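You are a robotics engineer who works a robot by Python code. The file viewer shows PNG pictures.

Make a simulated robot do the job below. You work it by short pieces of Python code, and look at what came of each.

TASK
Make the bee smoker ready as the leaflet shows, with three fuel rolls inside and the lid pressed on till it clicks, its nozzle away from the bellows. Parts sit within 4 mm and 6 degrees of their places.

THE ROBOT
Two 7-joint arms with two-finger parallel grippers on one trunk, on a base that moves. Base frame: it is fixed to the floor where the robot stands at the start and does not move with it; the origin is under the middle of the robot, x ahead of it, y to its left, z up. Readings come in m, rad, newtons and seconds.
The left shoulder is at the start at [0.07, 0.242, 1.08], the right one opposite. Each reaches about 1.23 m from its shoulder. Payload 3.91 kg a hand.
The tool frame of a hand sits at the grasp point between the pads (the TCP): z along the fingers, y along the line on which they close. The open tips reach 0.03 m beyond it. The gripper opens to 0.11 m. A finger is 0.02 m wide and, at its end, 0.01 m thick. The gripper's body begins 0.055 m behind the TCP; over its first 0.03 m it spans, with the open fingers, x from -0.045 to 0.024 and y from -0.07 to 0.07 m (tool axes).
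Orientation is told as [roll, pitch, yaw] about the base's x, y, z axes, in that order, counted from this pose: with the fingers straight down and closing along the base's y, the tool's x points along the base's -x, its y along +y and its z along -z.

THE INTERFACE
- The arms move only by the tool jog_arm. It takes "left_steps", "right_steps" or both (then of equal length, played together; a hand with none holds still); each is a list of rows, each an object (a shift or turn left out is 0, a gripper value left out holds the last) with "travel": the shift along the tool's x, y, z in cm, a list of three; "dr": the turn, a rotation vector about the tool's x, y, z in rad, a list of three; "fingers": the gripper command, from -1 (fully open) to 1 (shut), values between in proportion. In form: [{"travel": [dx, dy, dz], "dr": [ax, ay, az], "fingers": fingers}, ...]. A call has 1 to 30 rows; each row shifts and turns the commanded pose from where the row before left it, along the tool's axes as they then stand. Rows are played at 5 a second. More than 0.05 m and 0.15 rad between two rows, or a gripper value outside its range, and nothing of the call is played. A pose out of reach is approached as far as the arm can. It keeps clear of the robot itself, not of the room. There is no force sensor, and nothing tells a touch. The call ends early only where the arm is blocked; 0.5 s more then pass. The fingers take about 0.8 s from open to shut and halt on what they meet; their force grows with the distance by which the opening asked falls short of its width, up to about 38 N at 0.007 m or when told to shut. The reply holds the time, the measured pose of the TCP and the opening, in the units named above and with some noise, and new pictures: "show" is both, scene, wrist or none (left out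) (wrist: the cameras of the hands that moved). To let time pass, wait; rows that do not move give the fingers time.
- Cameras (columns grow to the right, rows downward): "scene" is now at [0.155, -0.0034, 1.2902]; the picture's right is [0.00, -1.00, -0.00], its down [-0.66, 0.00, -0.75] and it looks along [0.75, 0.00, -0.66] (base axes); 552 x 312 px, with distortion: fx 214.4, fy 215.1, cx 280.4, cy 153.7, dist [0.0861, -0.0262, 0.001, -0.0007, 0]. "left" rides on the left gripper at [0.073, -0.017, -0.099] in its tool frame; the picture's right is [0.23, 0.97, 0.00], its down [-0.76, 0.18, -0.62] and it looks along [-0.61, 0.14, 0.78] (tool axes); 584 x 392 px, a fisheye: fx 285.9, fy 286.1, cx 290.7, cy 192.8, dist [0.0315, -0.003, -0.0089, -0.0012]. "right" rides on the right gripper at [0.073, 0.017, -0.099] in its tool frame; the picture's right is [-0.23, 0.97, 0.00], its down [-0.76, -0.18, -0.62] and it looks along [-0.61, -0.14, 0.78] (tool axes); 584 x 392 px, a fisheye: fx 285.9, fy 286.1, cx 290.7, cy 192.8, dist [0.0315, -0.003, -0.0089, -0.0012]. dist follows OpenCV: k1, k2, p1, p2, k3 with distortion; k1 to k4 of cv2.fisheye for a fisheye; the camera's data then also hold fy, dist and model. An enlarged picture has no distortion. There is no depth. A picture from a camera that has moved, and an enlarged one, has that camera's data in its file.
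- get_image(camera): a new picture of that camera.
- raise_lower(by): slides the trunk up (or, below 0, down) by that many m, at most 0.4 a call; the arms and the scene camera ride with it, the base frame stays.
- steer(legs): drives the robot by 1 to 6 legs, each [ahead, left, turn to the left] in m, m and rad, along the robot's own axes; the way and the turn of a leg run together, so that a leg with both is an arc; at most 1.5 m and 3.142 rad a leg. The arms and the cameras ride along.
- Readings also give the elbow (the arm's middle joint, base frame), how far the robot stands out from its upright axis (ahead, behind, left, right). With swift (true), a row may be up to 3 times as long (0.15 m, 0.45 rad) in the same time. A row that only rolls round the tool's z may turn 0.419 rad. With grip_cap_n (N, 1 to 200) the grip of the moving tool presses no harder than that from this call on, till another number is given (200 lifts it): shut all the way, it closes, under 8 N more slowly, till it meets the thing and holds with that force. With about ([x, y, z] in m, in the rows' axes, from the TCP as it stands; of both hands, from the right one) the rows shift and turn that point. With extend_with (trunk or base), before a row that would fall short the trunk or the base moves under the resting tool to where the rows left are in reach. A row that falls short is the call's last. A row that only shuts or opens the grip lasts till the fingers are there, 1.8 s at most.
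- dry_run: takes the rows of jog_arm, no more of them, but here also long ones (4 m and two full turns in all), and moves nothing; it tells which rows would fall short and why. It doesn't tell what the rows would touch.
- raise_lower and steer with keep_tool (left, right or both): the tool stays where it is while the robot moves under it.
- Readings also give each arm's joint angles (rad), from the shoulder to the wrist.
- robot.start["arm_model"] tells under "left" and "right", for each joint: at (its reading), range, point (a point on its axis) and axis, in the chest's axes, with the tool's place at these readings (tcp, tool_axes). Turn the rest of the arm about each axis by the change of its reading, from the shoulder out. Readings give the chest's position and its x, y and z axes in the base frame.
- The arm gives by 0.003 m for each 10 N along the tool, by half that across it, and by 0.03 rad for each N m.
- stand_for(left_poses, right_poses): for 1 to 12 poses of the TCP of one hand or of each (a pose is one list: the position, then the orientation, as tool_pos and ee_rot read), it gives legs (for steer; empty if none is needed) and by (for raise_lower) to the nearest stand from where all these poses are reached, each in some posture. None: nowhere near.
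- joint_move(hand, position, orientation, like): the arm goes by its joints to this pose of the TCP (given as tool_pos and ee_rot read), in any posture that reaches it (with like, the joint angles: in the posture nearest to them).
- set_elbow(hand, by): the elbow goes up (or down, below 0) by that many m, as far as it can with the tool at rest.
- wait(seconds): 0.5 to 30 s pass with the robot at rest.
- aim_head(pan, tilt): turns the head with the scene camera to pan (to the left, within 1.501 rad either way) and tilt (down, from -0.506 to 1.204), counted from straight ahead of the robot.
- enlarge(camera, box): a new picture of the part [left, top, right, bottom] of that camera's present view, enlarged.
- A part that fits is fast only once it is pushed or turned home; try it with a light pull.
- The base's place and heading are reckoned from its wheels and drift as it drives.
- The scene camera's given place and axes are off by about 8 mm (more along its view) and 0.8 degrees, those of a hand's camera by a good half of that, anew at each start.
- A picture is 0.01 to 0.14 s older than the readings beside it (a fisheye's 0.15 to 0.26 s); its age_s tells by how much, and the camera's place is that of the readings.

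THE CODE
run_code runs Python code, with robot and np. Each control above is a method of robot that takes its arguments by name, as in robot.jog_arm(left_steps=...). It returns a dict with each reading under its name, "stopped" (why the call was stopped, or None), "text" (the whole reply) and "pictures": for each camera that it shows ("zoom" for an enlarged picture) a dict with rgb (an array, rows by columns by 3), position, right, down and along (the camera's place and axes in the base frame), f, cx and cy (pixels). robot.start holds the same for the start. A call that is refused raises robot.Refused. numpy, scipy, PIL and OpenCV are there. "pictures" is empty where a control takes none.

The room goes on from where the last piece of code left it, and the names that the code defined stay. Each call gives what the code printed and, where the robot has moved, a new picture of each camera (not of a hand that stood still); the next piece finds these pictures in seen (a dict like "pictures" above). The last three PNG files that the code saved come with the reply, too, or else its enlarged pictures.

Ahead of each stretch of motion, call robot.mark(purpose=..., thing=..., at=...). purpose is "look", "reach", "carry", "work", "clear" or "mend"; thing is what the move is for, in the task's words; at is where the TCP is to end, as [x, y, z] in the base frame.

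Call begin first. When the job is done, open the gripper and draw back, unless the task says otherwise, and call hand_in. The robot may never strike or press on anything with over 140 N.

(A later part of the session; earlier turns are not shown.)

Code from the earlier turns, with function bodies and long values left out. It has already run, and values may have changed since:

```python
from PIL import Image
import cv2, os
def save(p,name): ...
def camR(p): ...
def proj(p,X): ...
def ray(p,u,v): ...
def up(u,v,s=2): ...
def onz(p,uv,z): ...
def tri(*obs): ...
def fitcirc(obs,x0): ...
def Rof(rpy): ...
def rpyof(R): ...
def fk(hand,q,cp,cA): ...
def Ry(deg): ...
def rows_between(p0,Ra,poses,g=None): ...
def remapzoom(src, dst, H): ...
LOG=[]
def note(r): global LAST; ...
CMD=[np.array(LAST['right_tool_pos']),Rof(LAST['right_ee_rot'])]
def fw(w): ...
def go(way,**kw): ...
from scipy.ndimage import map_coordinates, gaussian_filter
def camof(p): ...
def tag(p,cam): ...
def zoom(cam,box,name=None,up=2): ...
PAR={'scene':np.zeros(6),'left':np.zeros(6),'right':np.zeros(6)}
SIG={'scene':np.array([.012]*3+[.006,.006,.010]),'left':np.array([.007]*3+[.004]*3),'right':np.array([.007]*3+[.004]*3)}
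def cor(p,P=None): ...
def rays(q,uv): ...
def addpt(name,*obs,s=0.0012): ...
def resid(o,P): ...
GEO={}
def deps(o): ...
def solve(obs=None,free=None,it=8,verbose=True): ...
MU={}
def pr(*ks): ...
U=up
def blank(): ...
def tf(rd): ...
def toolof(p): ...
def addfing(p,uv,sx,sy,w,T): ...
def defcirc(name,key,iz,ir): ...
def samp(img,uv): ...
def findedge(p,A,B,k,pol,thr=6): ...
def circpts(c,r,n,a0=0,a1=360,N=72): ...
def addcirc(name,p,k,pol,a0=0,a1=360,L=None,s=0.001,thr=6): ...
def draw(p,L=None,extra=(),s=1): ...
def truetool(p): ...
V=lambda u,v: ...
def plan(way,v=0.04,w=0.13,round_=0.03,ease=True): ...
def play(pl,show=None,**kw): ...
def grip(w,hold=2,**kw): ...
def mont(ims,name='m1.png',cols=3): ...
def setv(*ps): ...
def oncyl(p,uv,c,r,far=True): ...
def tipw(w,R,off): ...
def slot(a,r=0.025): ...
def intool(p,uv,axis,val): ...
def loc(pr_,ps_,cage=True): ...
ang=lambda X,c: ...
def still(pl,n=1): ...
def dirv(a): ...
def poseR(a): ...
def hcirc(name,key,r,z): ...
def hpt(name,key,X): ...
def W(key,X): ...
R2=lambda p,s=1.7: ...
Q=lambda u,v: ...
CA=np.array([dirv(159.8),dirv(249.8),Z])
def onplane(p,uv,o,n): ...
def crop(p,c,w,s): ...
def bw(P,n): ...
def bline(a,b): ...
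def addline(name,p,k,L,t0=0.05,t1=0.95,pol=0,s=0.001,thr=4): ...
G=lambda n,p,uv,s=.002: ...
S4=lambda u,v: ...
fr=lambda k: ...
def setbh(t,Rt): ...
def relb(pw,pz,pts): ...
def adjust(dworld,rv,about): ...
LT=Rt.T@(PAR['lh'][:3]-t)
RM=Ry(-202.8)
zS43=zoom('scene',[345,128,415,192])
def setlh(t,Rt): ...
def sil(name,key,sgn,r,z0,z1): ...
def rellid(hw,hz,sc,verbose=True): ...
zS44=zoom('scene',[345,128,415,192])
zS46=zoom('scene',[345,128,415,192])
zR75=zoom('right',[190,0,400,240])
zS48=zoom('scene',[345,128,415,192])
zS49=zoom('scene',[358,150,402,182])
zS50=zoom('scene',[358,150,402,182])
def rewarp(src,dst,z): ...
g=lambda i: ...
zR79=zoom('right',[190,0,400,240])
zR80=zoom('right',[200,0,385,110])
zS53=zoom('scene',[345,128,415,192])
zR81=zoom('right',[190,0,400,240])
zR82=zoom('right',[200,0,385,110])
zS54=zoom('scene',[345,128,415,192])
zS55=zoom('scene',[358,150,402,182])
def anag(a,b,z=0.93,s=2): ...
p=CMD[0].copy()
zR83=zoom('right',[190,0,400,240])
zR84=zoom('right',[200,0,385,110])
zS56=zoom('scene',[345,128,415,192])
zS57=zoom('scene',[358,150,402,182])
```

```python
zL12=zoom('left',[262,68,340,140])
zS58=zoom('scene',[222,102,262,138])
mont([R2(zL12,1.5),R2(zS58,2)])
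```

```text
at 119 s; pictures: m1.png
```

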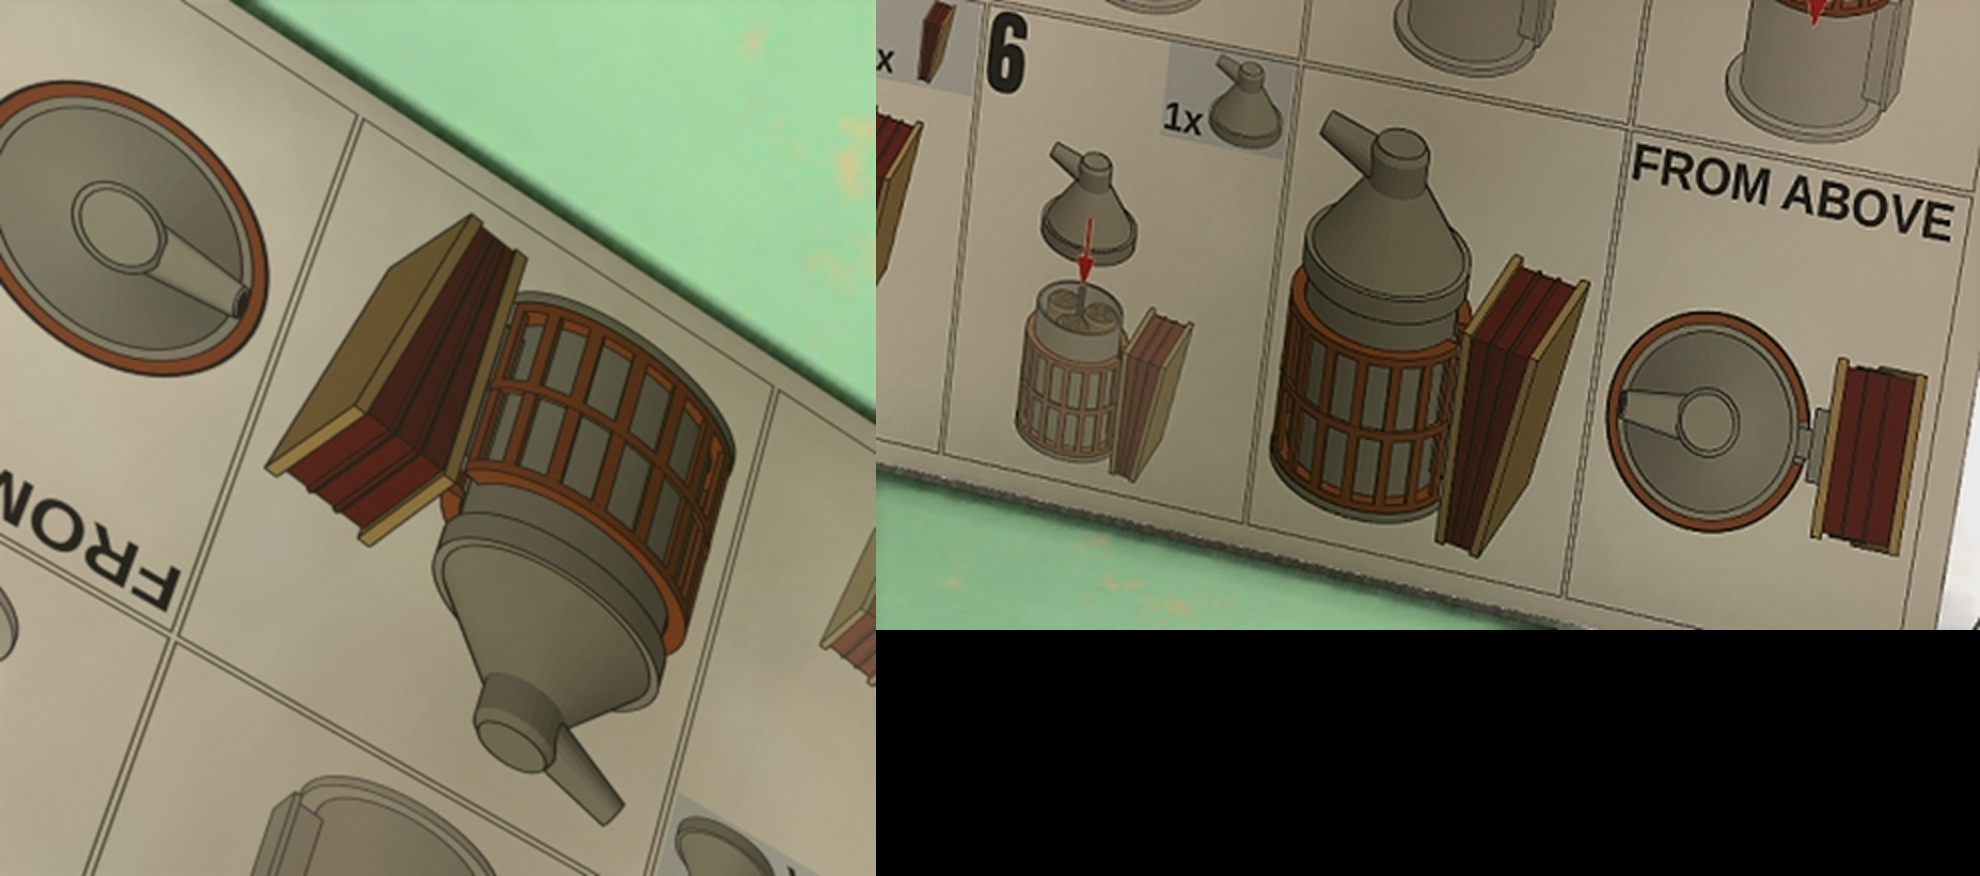

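```python
def isect(a,b,c,d):
    h=lambda p:np.array([*p,1.]); x=np.cross(np.cross(h(a),h(b)),np.cross(h(c),h(d))); return x[:2]/x[2]
TL=isect((773,388),(646,870),(180,636),(600,871)); print(TL)
src=np.float32([V(*TL),V(180,636),V(363,120),V(773,388)]); Wd,Hd=385*3,496*3
Hm=cv2.getPerspectiveTransform(src,np.float32([[0,0],[Wd,0],[Wd,Hd],[0,Hd]]))
P7=cv2.warpPerspective(zL12['rgb'],Hm,(Wd,Hd),flags=cv2.INTER_CUBIC); P7=np.clip(P7*1.5,0,255).astype(np.uint8)
Image.fromarray(P7).save('m1.png')
col=gaussian_filter(g(P7).astype(float),1)[:,370:400].mean(1)
from scipy.signal import find_peaks
print(find_peaks(-col,prominence=8)[0])
```

```text
[639.8601 893.3027]
[ 128  218  342  656  671  743  835  861  886 1100 1126 1313 1339 1363 1393]
at 119 s; pictures: m1.png
```

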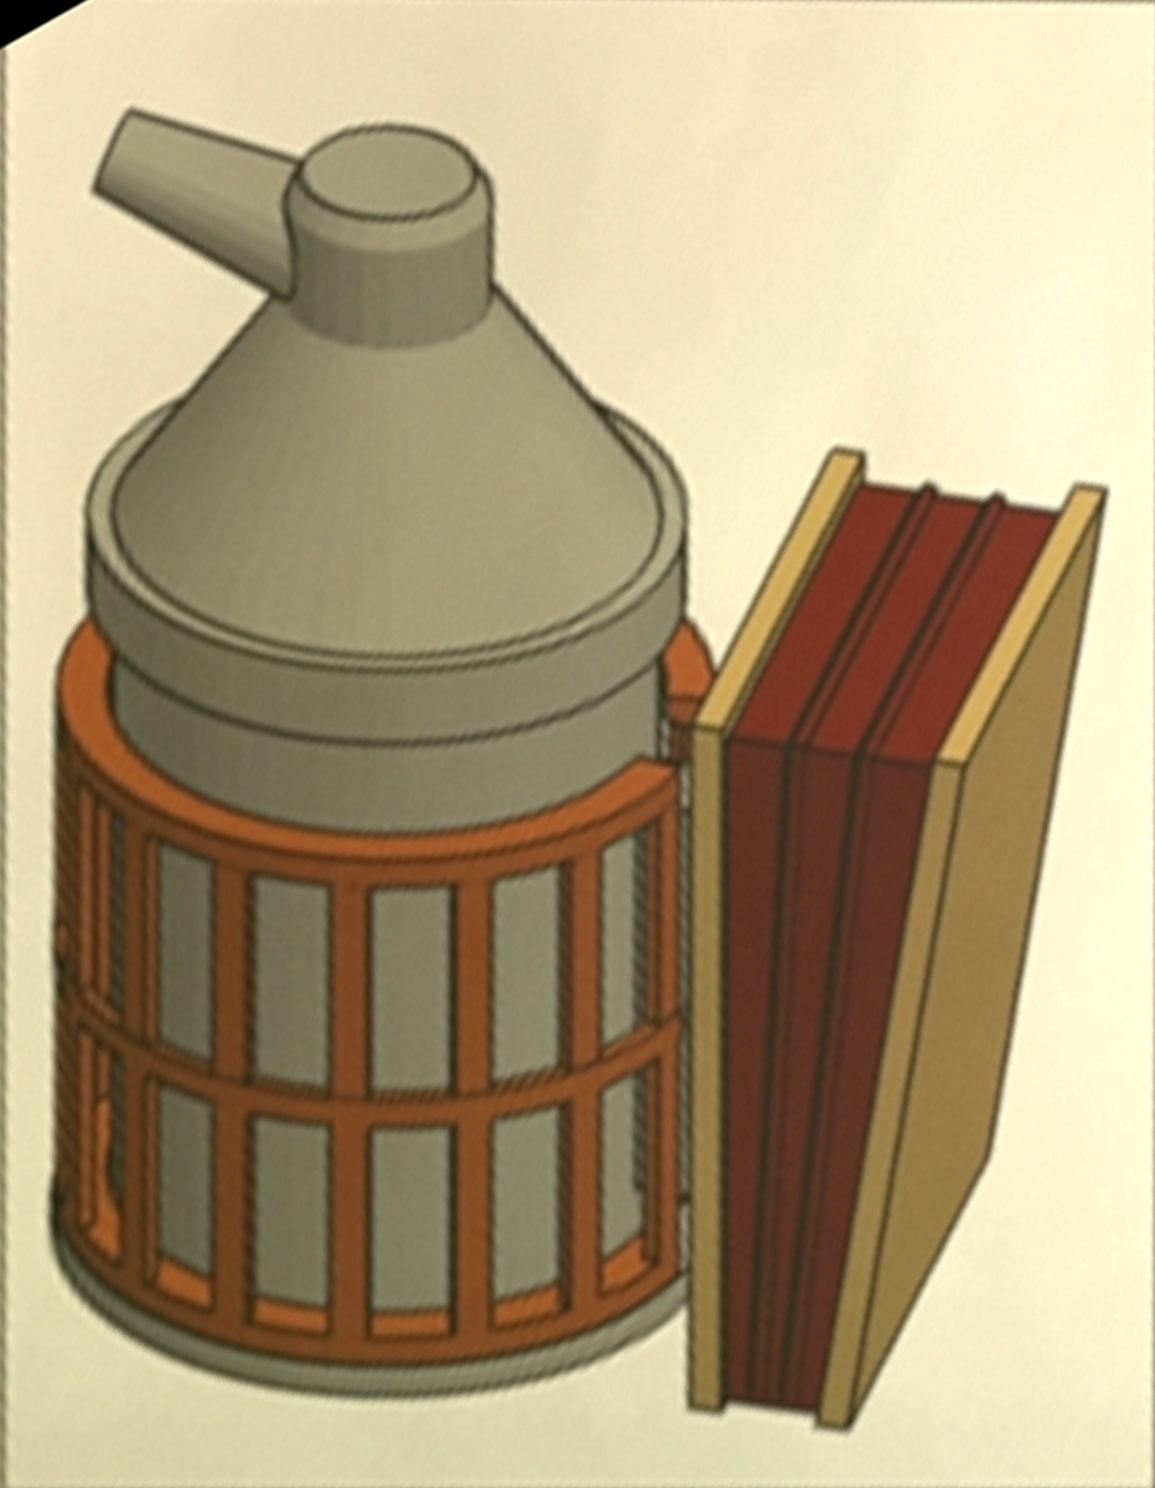

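```python
for l in LOG[-14:]: print(l['time_s'],l['right_tool_pos'],l['chest position'],l['chest axes'][0],l['left_tool_pos'],l['trunk travel left (down, up)'],l['right_joint angles'])
for p in (zS43,zS44,zS46,zS48,zS50,zS53,zS54,zS56): print(p['position'],p['along'])
blank()
```

```text
94.5 [0.6111, -0.2946, 0.9337] [0.0129, -0.0025, 1.2284] [1.0, 0.0, -0.0099] [0.8999, 0.1223, 1.3079] [-0.675, 0.265] [1.201, 1.112, -1.354, 2.194, -1.778, 1.569, 1.417]
95.0 [0.6112, -0.2947, 0.9341] [0.013, -0.0026, 1.2285] [1.0, 0.0, -0.01] [0.9004, 0.1221, 1.3077] [-0.675, 0.265] [1.201, 1.112, -1.353, 2.194, -1.777, 1.569, 1.417]
99.6 [0.9836, -0.0598, 0.882] [0.0146, -0.0004, 1.2282] [0.9999, 0.0, -0.0125] [0.8989, 0.1244, 1.308] [-0.675, 0.265] [1.347, 0.319, -1.44, 1.087, -1.798, 1.52, 0.096]
100.2 [0.9831, -0.0624, 0.886] [0.0146, -0.0003, 1.2282] [0.9999, 0.0, -0.0125] [0.8989, 0.1245, 1.308] [-0.675, 0.265] [1.349, 0.321, -1.438, 1.089, -1.796, 1.522, 0.096]
101.6 [0.9828, -0.0623, 0.8864] [0.0145, -0.0002, 1.2282] [0.9999, 0.0, -0.0123] [0.8989, 0.1246, 1.3079] [-0.675, 0.265] [1.349, 0.321, -1.438, 1.091, -1.796, 1.52, 0.096]
103.2 [0.9823, -0.0622, 0.9203] [0.0149, -0.0003, 1.2282] [0.9999, 0.0, -0.0127] [0.8991, 0.1244, 1.3079] [-0.675, 0.265] [1.381, 0.332, -1.426, 1.114, -1.778, 1.555, 0.106]
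107.5 [0.6784, -0.3212, 1.0422] [0.012, -0.0012, 1.2318] [0.9999, 0.0, -0.0104] [0.8996, 0.1224, 1.3079] [-0.675, 0.265] [1.344, 1.079, -1.279, 2.058, -1.63, 1.696, 1.354]
108.3 [0.6794, -0.319, 1.0404] [0.0121, -0.0012, 1.2318] [0.9999, 0.0, -0.0104] [0.8997, 0.1223, 1.3079] [-0.675, 0.265] [1.342, 1.075, -1.281, 2.054, -1.634, 1.695, 1.356]
109.4 [0.682, -0.3188, 1.0288] [0.012, -0.0013, 1.2318] [0.9999, 0.0, -0.0104] [0.8997, 0.1222, 1.3079] [-0.675, 0.265] [1.328, 1.073, -1.286, 2.051, -1.648, 1.682, 1.351]
110.9 [0.6808, -0.3194, 1.0231] [0.0113, -0.0024, 1.2318] [1.0, -0.0001, -0.0088] [0.8992, 0.1223, 1.3079] [-0.675, 0.265] [1.319, 1.072, -1.288, 2.047, -1.66, 1.677, 1.351]
112.6 [0.6802, -0.3197, 1.0263] [0.0138, -0.0037, 1.2323] [0.9999, 0.0, -0.0105] [0.8999, 0.1222, 1.3078] [-0.675, 0.265] [1.321, 1.077, -1.283, 2.056, -1.655, 1.677, 1.353]
113.7 [0.6799, -0.319, 1.0416] [0.0136, -0.0037, 1.2323] [0.9999, 0.0, -0.0103] [0.8996, 0.1223, 1.308] [-0.675, 0.265] [1.335, 1.075, -1.272, 2.058, -1.639, 1.695, 1.356]
116.8 [0.6814, -0.3185, 1.0235] [0.0095, -0.0012, 1.231] [1.0, 0.0, -0.0074] [0.8991, 0.1227, 1.3078] [-0.675, 0.265] [1.307, 1.073, -1.279, 2.049, -1.674, 1.67, 1.349]
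118.7 [0.6819, -0.3202, 1.0266] [0.0125, -0.0026, 1.2316] [0.9999, 0.0, -0.0103] [0.8996, 0.1224, 1.3083] [-0.675, 0.265] [1.312, 1.075, -1.272, 2.053, -1.658, 1.681, 1.349]
[ 0.1575 -0.0026  1.4425] [ 0.7523  0.0028 -0.6589]
[ 0.1576 -0.0026  1.4425] [ 0.7522  0.0028 -0.6589]
[ 0.1576 -0.0027  1.4425] [ 0.7522  0.0028 -0.6589]
[ 0.1552 -0.0022  1.4429] [ 0.7533  0.0025 -0.6577]
[ 0.1577 -0.0028  1.4425] [ 0.7522  0.0028 -0.659 ]
[ 0.1575 -0.0027  1.4425] [ 0.7523  0.0028 -0.6588]
[ 0.1532 -0.0007  1.4431] [ 0.7542  0.0019 -0.6566]
[ 0.1574 -0.0025  1.4425] [ 0.7523  0.0027 -0.6588]
at 119 s; pictures: a.png
```

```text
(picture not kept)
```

```python
import io,contextlib
def meas():
    a=zoom('right',[190,0,400,240]); b=zoom('right',[200,0,385,110]); c=zoom('scene',[345,128,415,192]); setv(a)
    with contextlib.redirect_stdout(io.StringIO()): rellid(a,b,c,False)
    d=(W('lh',[0,0,-.016])[0]-PAR['can'][:3])*1e3
    print('CMDz %.4f TCPz %.4f off %s tilt %s force~%.0f N'%(CMD[0][2],LAST['right_tool_pos'][2],d.round(2),np.degrees(PAR['lh'][3:5]).round(2),(0.15755-c['position'][0])/0.000085))
    return a,b,c
def quiet(f,*a,**k):
    with contextlib.redirect_stdout(io.StringIO()): return f(*a,**k)
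p=CMD[0].copy(); HIST=[]
robot.mark(purpose='work',thing='lid',at=[0.680,-0.319,1.022])
quiet(play,still(plan([([p[0],p[1],1.040],RM)],v=0.005,ease=False)))
HIST.append(meas()); blank()
```

```text
CMDz 1.0400 TCPz 1.0390 off [-0.23  1.47  4.6 ] tilt [0.14 0.34] force~-1 N
at 120 s; pictures: scene, right, a.png
```

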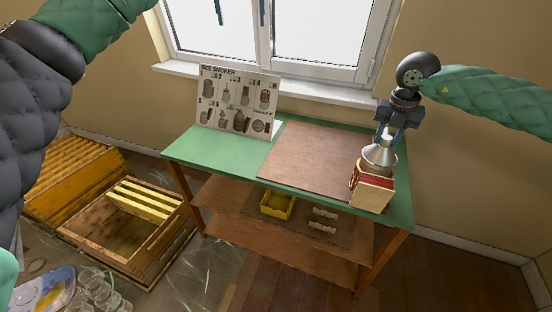

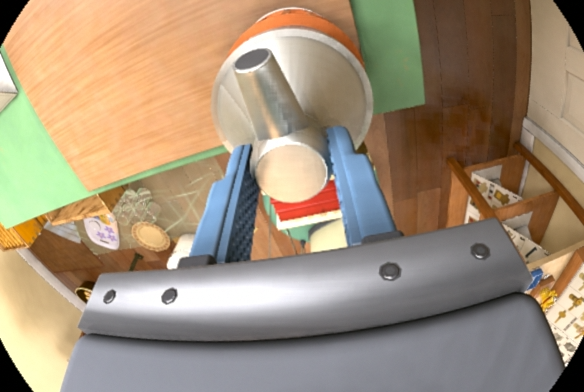

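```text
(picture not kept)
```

```python
p1,RM2=adjust(np.array([0,-0.0008,-0.002]),np.radians([-0.1,-0.25,0]),LT+[0,0,0.016])
quiet(play,still(plan([(p1,RM2)],v=0.003,ease=False))); HIST.append(meas())
d=(W('lh',[0,0,-.016])[0]-PAR['can'][:3])*1e3
if np.hypot(d[0],d[1])<1.1:
    p=CMD[0].copy()
    for z in (1.030,1.028,1.026,1.024,1.022,1.020):
        quiet(play,still(plan([([p[0],p[1],z],RM2)],v=0.003,ease=False))); HIST.append(meas())
blank()
```

```text
CMDz 1.0380 TCPz 1.0366 off [-0.4   0.77  1.74] tilt [-0.03  0.4 ] force~-2 N
CMDz 1.0300 TCPz 1.0295 off [-0.03  0.35 -5.61] tilt [0.07 0.3 ] force~-1 N
CMDz 1.0280 TCPz 1.0269 off [-0.08  0.3  -7.64] tilt [0.05 0.33] force~1 N
CMDz 1.0260 TCPz 1.0254 off [ 0.06  0.04 -9.26] tilt [-0.03  0.18] force~-4 N
CMDz 1.0240 TCPz 1.0243 off [  0.48  -0.02 -10.85] tilt [0.04 0.11] force~2 N
CMDz 1.0220 TCPz 1.0242 off [  0.21  -0.05 -10.79] tilt [-0.03  0.11] force~8 N
CMDz 1.0200 TCPz 1.0241 off [ -0.11  -0.4  -11.45] tilt [-0.04 -0.03] force~12 N
at 124 s; pictures: scene, right, a.png
```

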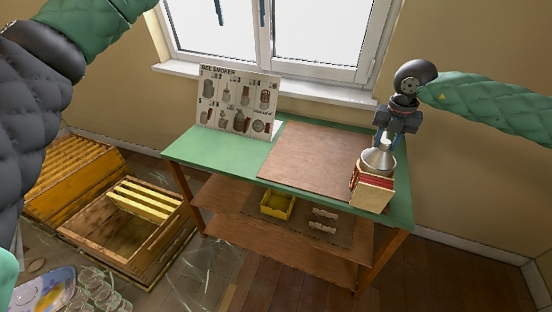

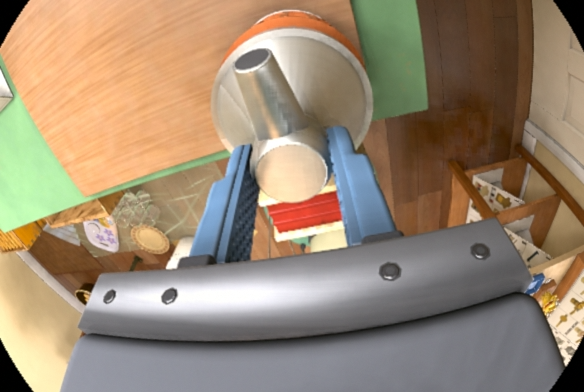

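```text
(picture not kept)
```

```python
def imgpos():
    d=(W('lh',[0,0,-.016])[0]-PAR['can'][:3])*1e3; return round(d[2]*0.766+(d[0]*0.857-d[1]*0.515)*0.643,2)
for z in (1.018,1.0225,1.024):
    quiet(play,still(plan([([p[0],p[1],z],RM2)],v=0.003,ease=False))); HIST.append(meas()); print('   ',imgpos())
mont([anag(HIST[-5][2],HIST[-1][2],s=1.7),anag(HIST[-3][2],HIST[-1][2],s=1.7),np.dstack([g(HIST[-5][0]['rgb']),g(HIST[-1][0]['rgb']),g(HIST[-1][0]['rgb'])]),np.dstack([g(HIST[-3][0]['rgb']),g(HIST[-1][0]['rgb']),g(HIST[-1][0]['rgb'])])],cols=2)
```

```text
CMDz 1.0180 TCPz 1.0242 off [  0.96  -0.12 -12.08] tilt [-0.07 -0.04] force~22 N
    -8.69
CMDz 1.0225 TCPz 1.0242 off [  0.73  -0.09 -11.92] tilt [-0.07 -0.11] force~-5 N
    -8.7
CMDz 1.0240 TCPz 1.0237 off [  0.21  -0.16 -11.68] tilt [-0.15 -0.19] force~-4 N
    -8.78
at 126 s; pictures: scene, m1.png
```

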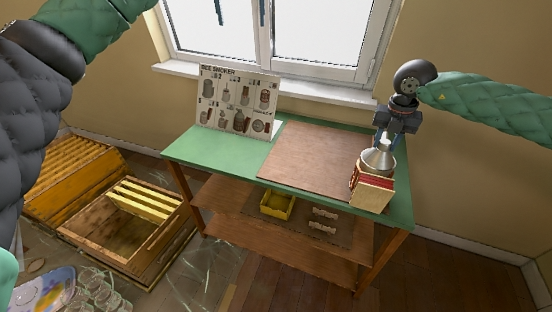

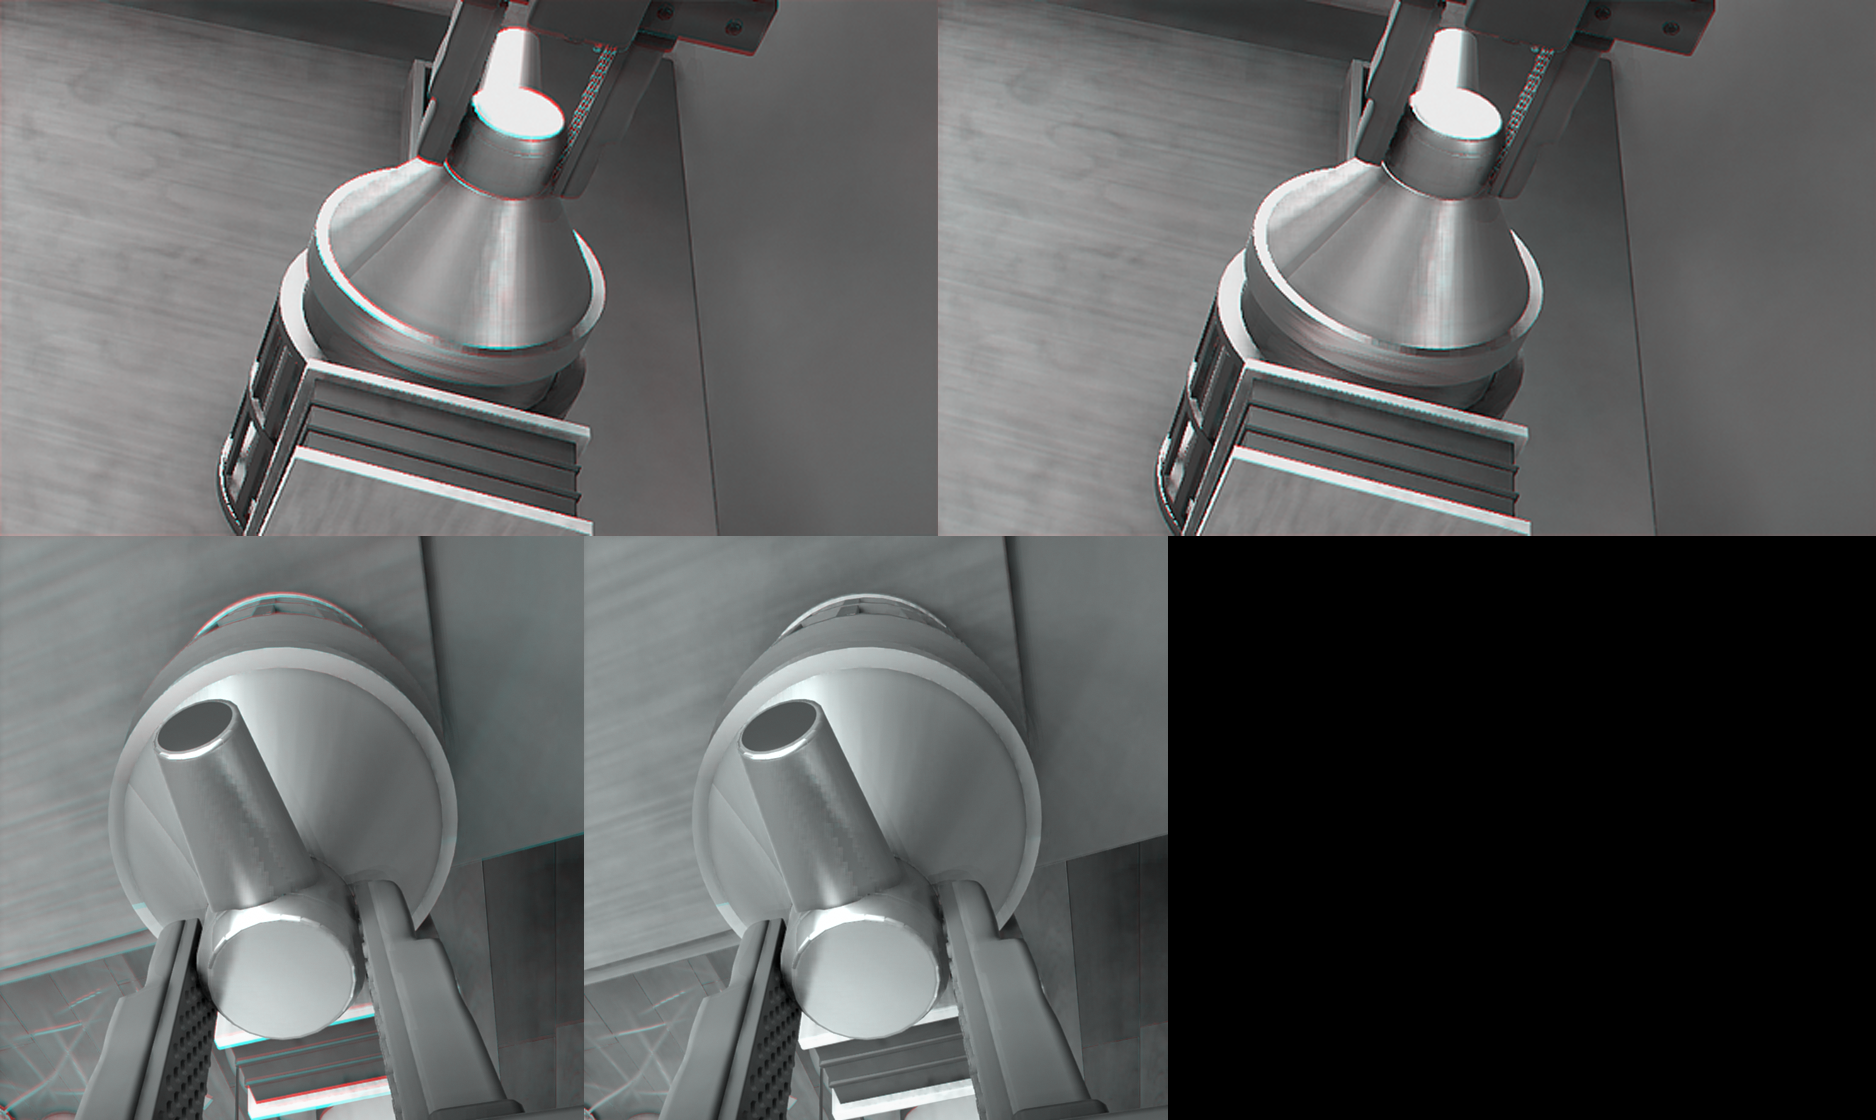

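```python
quiet(play,still(plan([([p[0],p[1],1.0248],RM2)],v=0.003,ease=False),2)); HIST.append(meas()); print('   ',imgpos())
mont([anag(HIST[-4][2],HIST[-1][2],s=1.7),np.dstack([g(HIST[-4][0]['rgb']),g(HIST[-1][0]['rgb']),g(HIST[-1][0]['rgb'])])],cols=2)
for h in HIST: print(h[2]['position'],h[2]['along'])
```

```text
CMDz 1.0248 TCPz 1.0238 off [ -0.2   -0.31 -11.85] tilt [-0.15 -0.23] force~-6 N
    -9.08
[ 0.1576 -0.0026  1.4402] [ 0.7522  0.0027 -0.6589]
[ 0.1577 -0.0026  1.4402] [ 0.7522  0.0028 -0.6589]
[ 0.1576 -0.0028  1.4402] [ 0.7522  0.0028 -0.6589]
[ 0.1575 -0.0027  1.4402] [ 0.7523  0.0028 -0.6589]
[ 0.1579 -0.0027  1.4401] [ 0.7521  0.0028 -0.6591]
[ 0.1574 -0.0026  1.4402] [ 0.7523  0.0027 -0.6588]
[ 0.1569 -0.0023  1.4404] [ 0.7526  0.0026 -0.6585]
[ 0.1565 -0.0021  1.4405] [ 0.7527  0.0026 -0.6583]
[ 0.1557 -0.0018  1.4405] [ 0.7531  0.0024 -0.6579]
[ 0.158  -0.0025  1.4399] [ 0.752   0.0028 -0.6591]
[ 0.1579 -0.0029  1.4401] [ 0.7521  0.0028 -0.6591]
[ 0.1581 -0.0028  1.4401] [ 0.752   0.0029 -0.6592]
at 127 s; pictures: scene, m1.png
```

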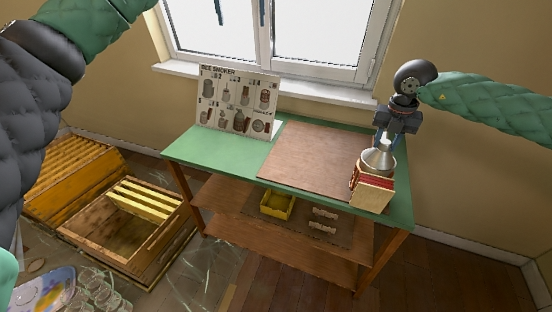

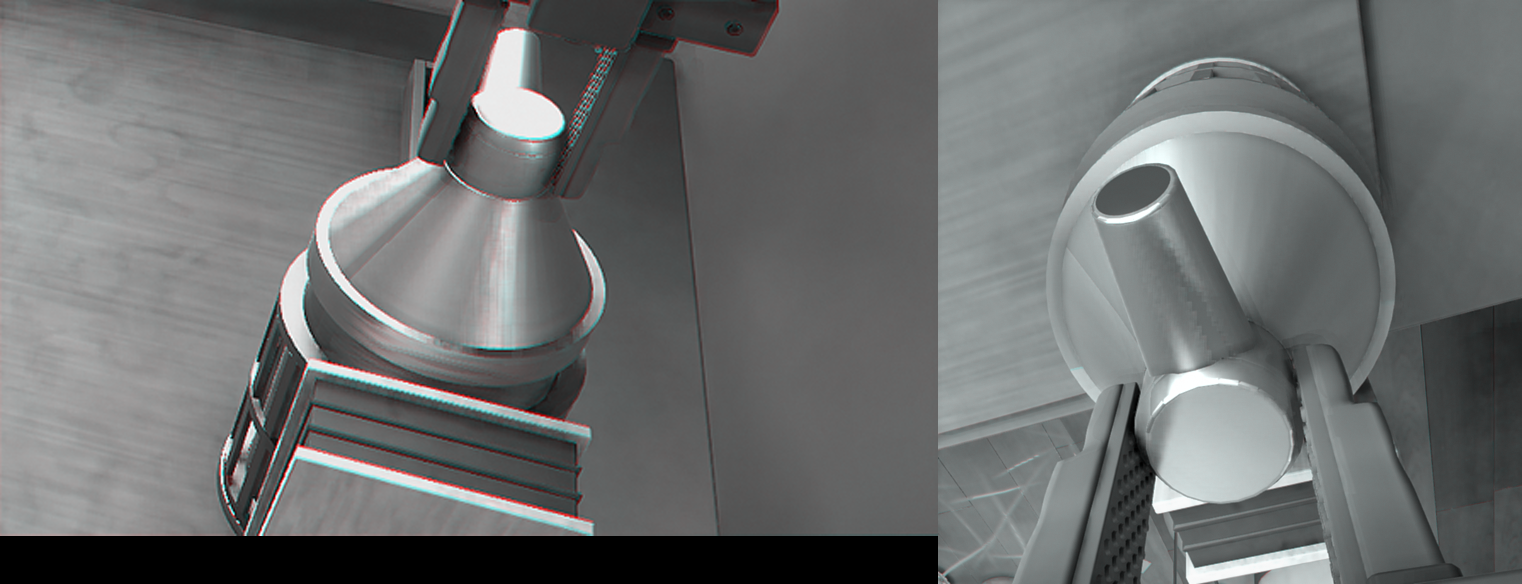

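```python
robot.mark(purpose='clear',thing='lid',at=[0.64,-0.45,1.13])
go([([p[0],p[1],1.0232],RM2)],ease=False)
grip(0.11,hold=0)
c=CMD[0].copy()
play(still(plan([(c+[0,0,0.075],RM2),([0.64,-0.45,1.13],RM2)],round_=0.02)))
zS59=zoom('scene',[335,125,425,215]); zR85=zoom('right',[0,0,300,260]); setv(zR85)
PAR['lh']=np.array([*PAR['can'][:2],0.9438,0,0,np.radians(-20.2)]); PAR['bh']=np.array([*(PAR['can'][:3]+0.0703*dirv(159.8)+[0,0,-0.001]),0,0,np.radians(-20.2)])
ex=[circpts(*GEO[n](PAR,0)) for n in('lhO','lhK','cgO')]+[[GEO['lhN'](PAR,0)]]+[[bw(PAR,n)] for n in('tN','tF','oN','oF')]
mont([draw(zS59,[],s=2,extra=ex),draw(zR85,[],s=1.4,extra=ex)])
```

```text
t 127.2 stopped None | R [0.6814, -0.3201, 1.0236] [ -0.17   0.52 157.33] w 0.0368 q [1.323, 1.079, -1.29, 2.058, -1.663, 1.67, 1.353] elb [0.3481, -0.703, 1.1725]
 rows 1 err mm [ 0.9 -0.   0.4] deg [ 0.06 -0.29  0.14]
t 128.1 stopped None | R [0.6809, -0.3203, 1.0235] [ -0.11   0.11 157.28] w 0.1097 q [1.323, 1.077, -1.29, 2.054, -1.656, 1.674, 1.351] elb [0.3481, -0.703, 1.1725]
t 130.2 stopped None | R [0.6384, -0.448, 1.13] [ -0.11   0.11 157.28] w 0.1097 q [1.412, 1.297, -1.187, 2.061, -1.508, 1.787, 1.157] elb [0.2488, -0.7533, 1.2142]
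 rows 8 err mm [-1.6  2.   0. ] deg [0.16 0.1  0.08]
at 130 s; pictures: scene, right, m1.png
```

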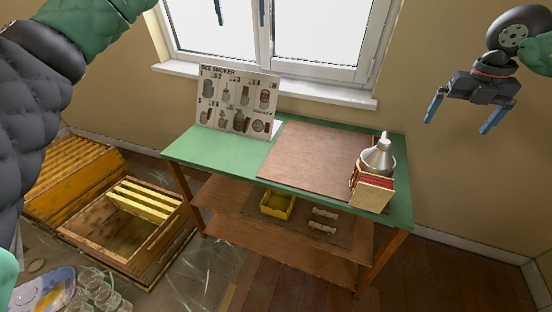

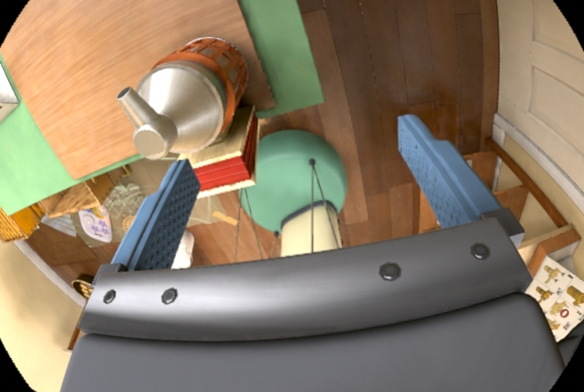

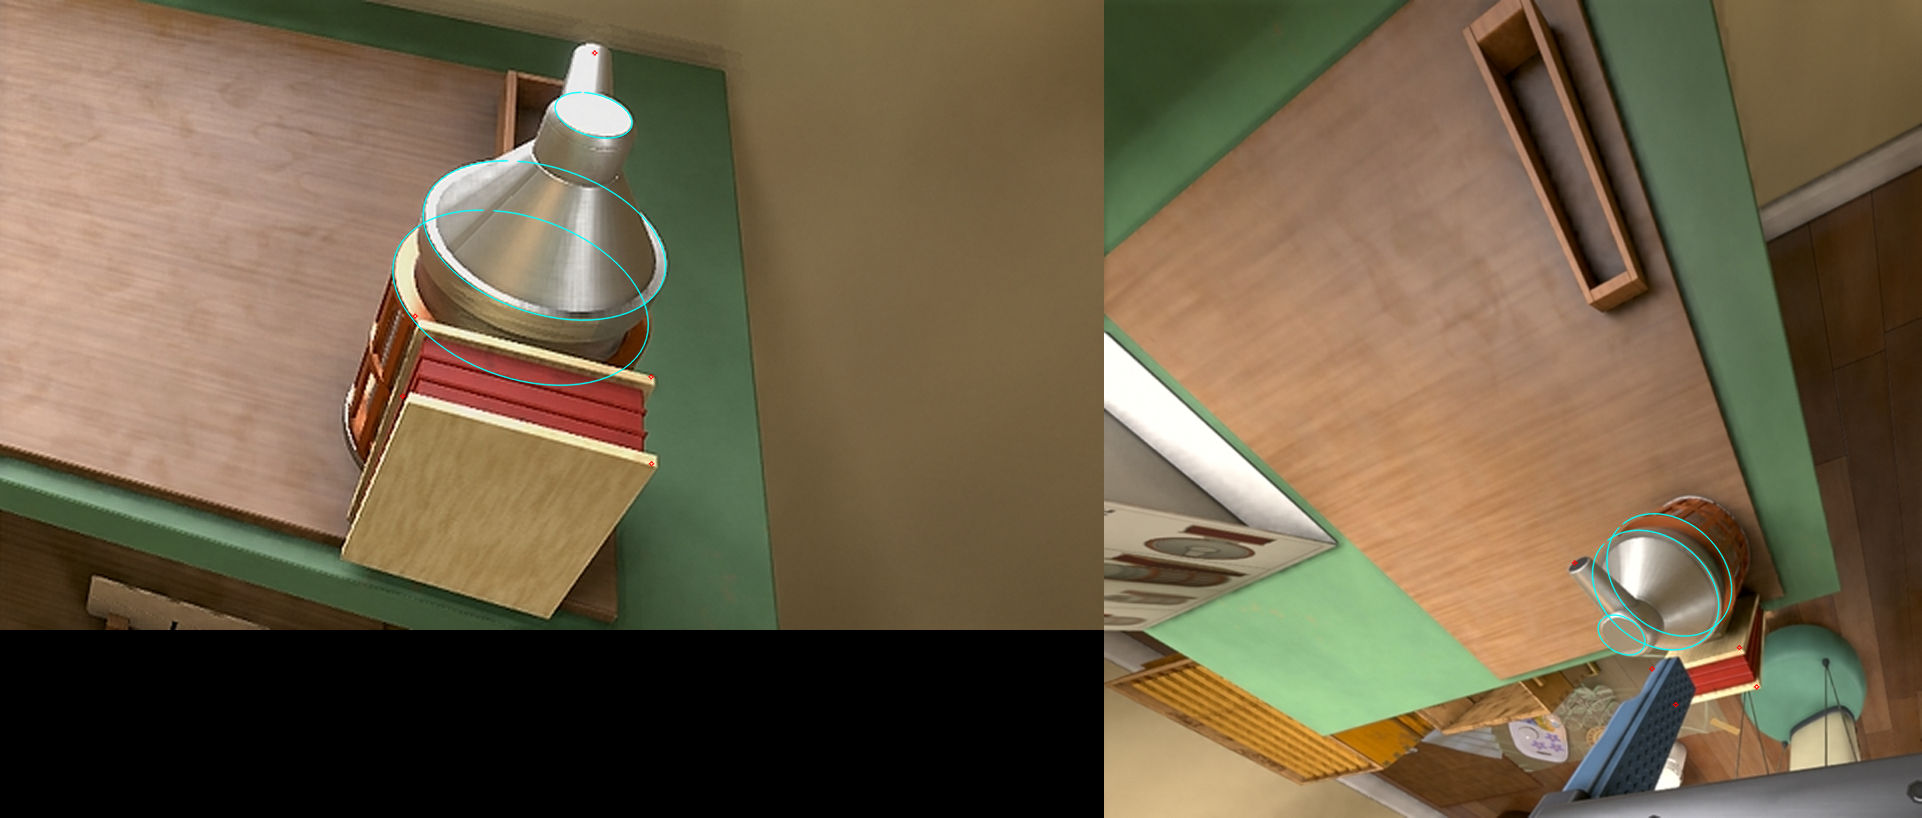

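```python
zR86=zoom('right',[105,25,275,205]); zS60=zoom('scene',[345,128,415,192])
MU['lh']=PAR['lh'].copy(); SIG['lh']=np.array([.003,.003,.003,.02,.02,.1]); L=[]
for k in (6,3):
    addcirc('cgO',zR86,k,0,-90,20,L=L); addcirc('lhO',zR86,k,0,-140,60,L=L); addcirc('lhI',zR86,k,0,-140,20,L=L)
    addcirc('footO',zS60,3,-1,55,110,L=L); addcirc('cgO',zS60,3,0,50,110,L=L); addcirc('lhO',zS60,3,-1,40,130,L=L); addcirc('lhK',zS60,3,-1,60,260,L=L); addcirc('lhB',zS60,3,0,70,250,L=L)
    solve(L,free=lambda k:k in('lh',zR86['view'],zS60['view']),it=4,verbose=False)
print(((W('lh',[0,0,-.016])[0]-PAR['can'][:3])*1e3).round(1),np.degrees(PAR['lh'][3:5]).round(2))
for uv in [(418,319),(655,377),(657,463),(406,402)]: print((CA@(onz(cor(zS59),U(*uv),0.939)-PAR['can'][:3])*1e3).round(1))
mont([draw(zR86,[],s=1.5,extra=[[GEO['lhN'](PAR,0)]]+[[bw(PAR,n)] for n in('tN','tF','oN','oF','bN','bF')]),draw(zS60,[],s=2)])
```

```text
[  0.7  -0.7 -11.8] [-0.74 -0.01]
[ 72.6 -49.2  -0.7]
[70.7 50.9 -0.7]
[120.6  51.6  -0.7]
[124.6 -48.7  -0.7]
at 130 s; pictures: m1.png
```

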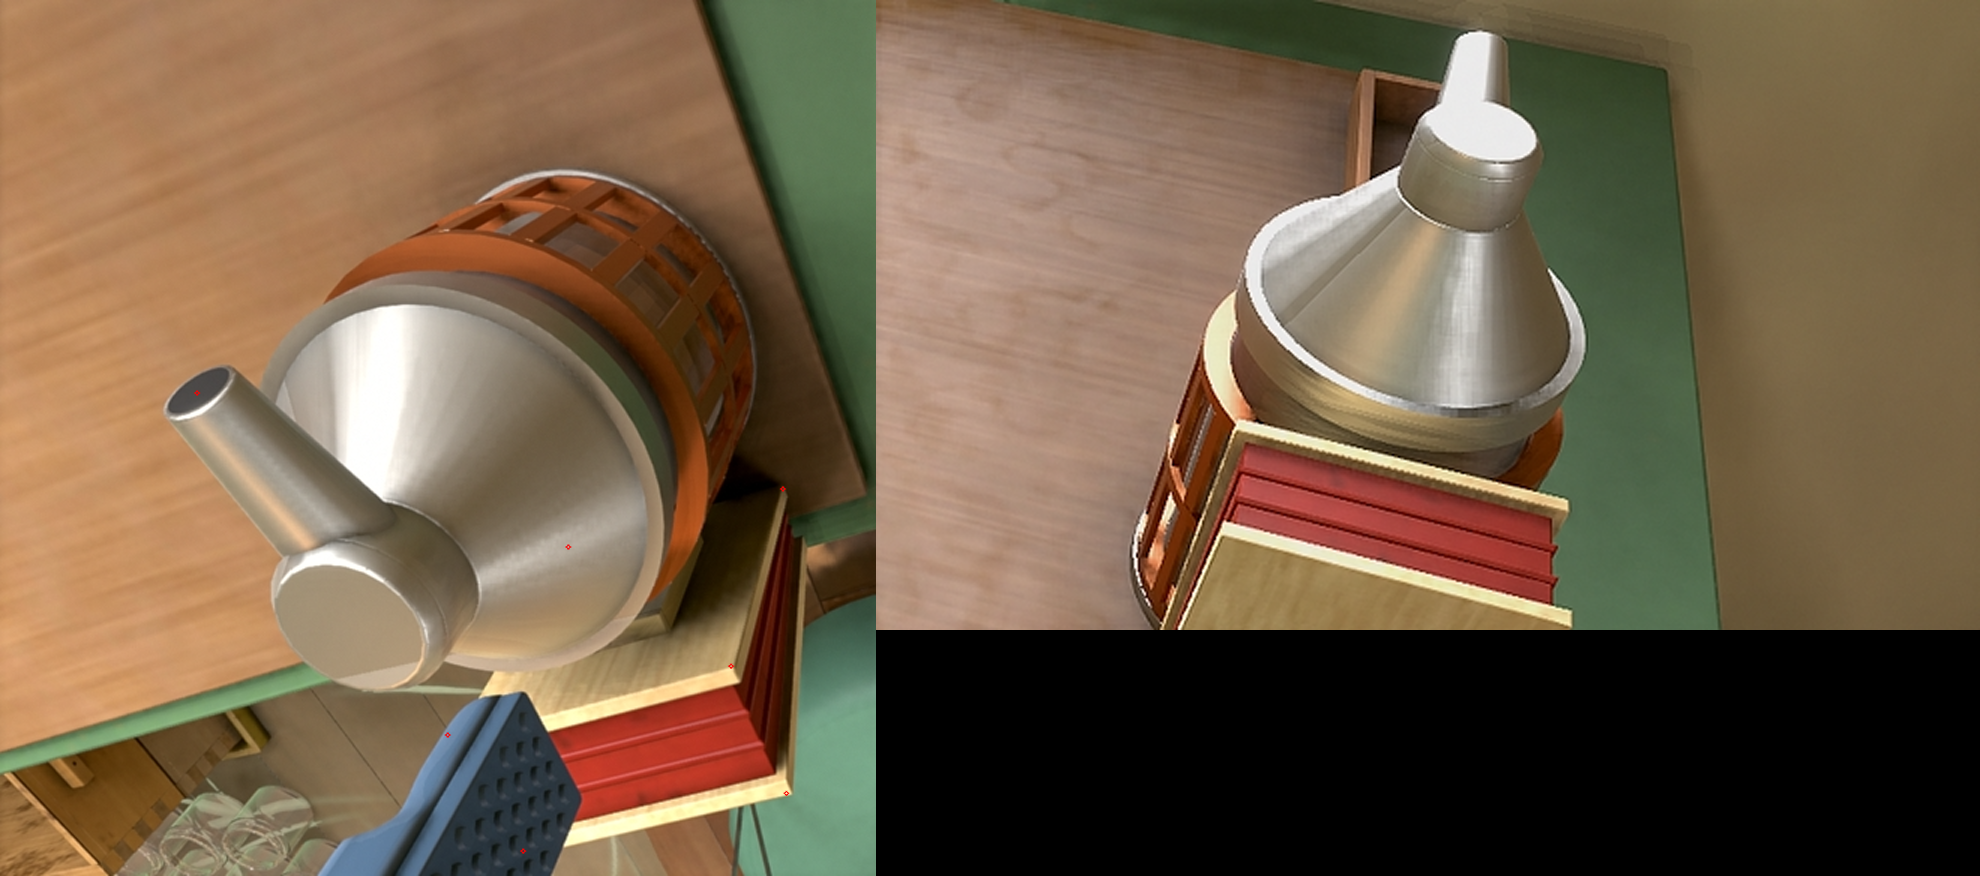

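Request:
hand_in()

```text
Handed in.
```

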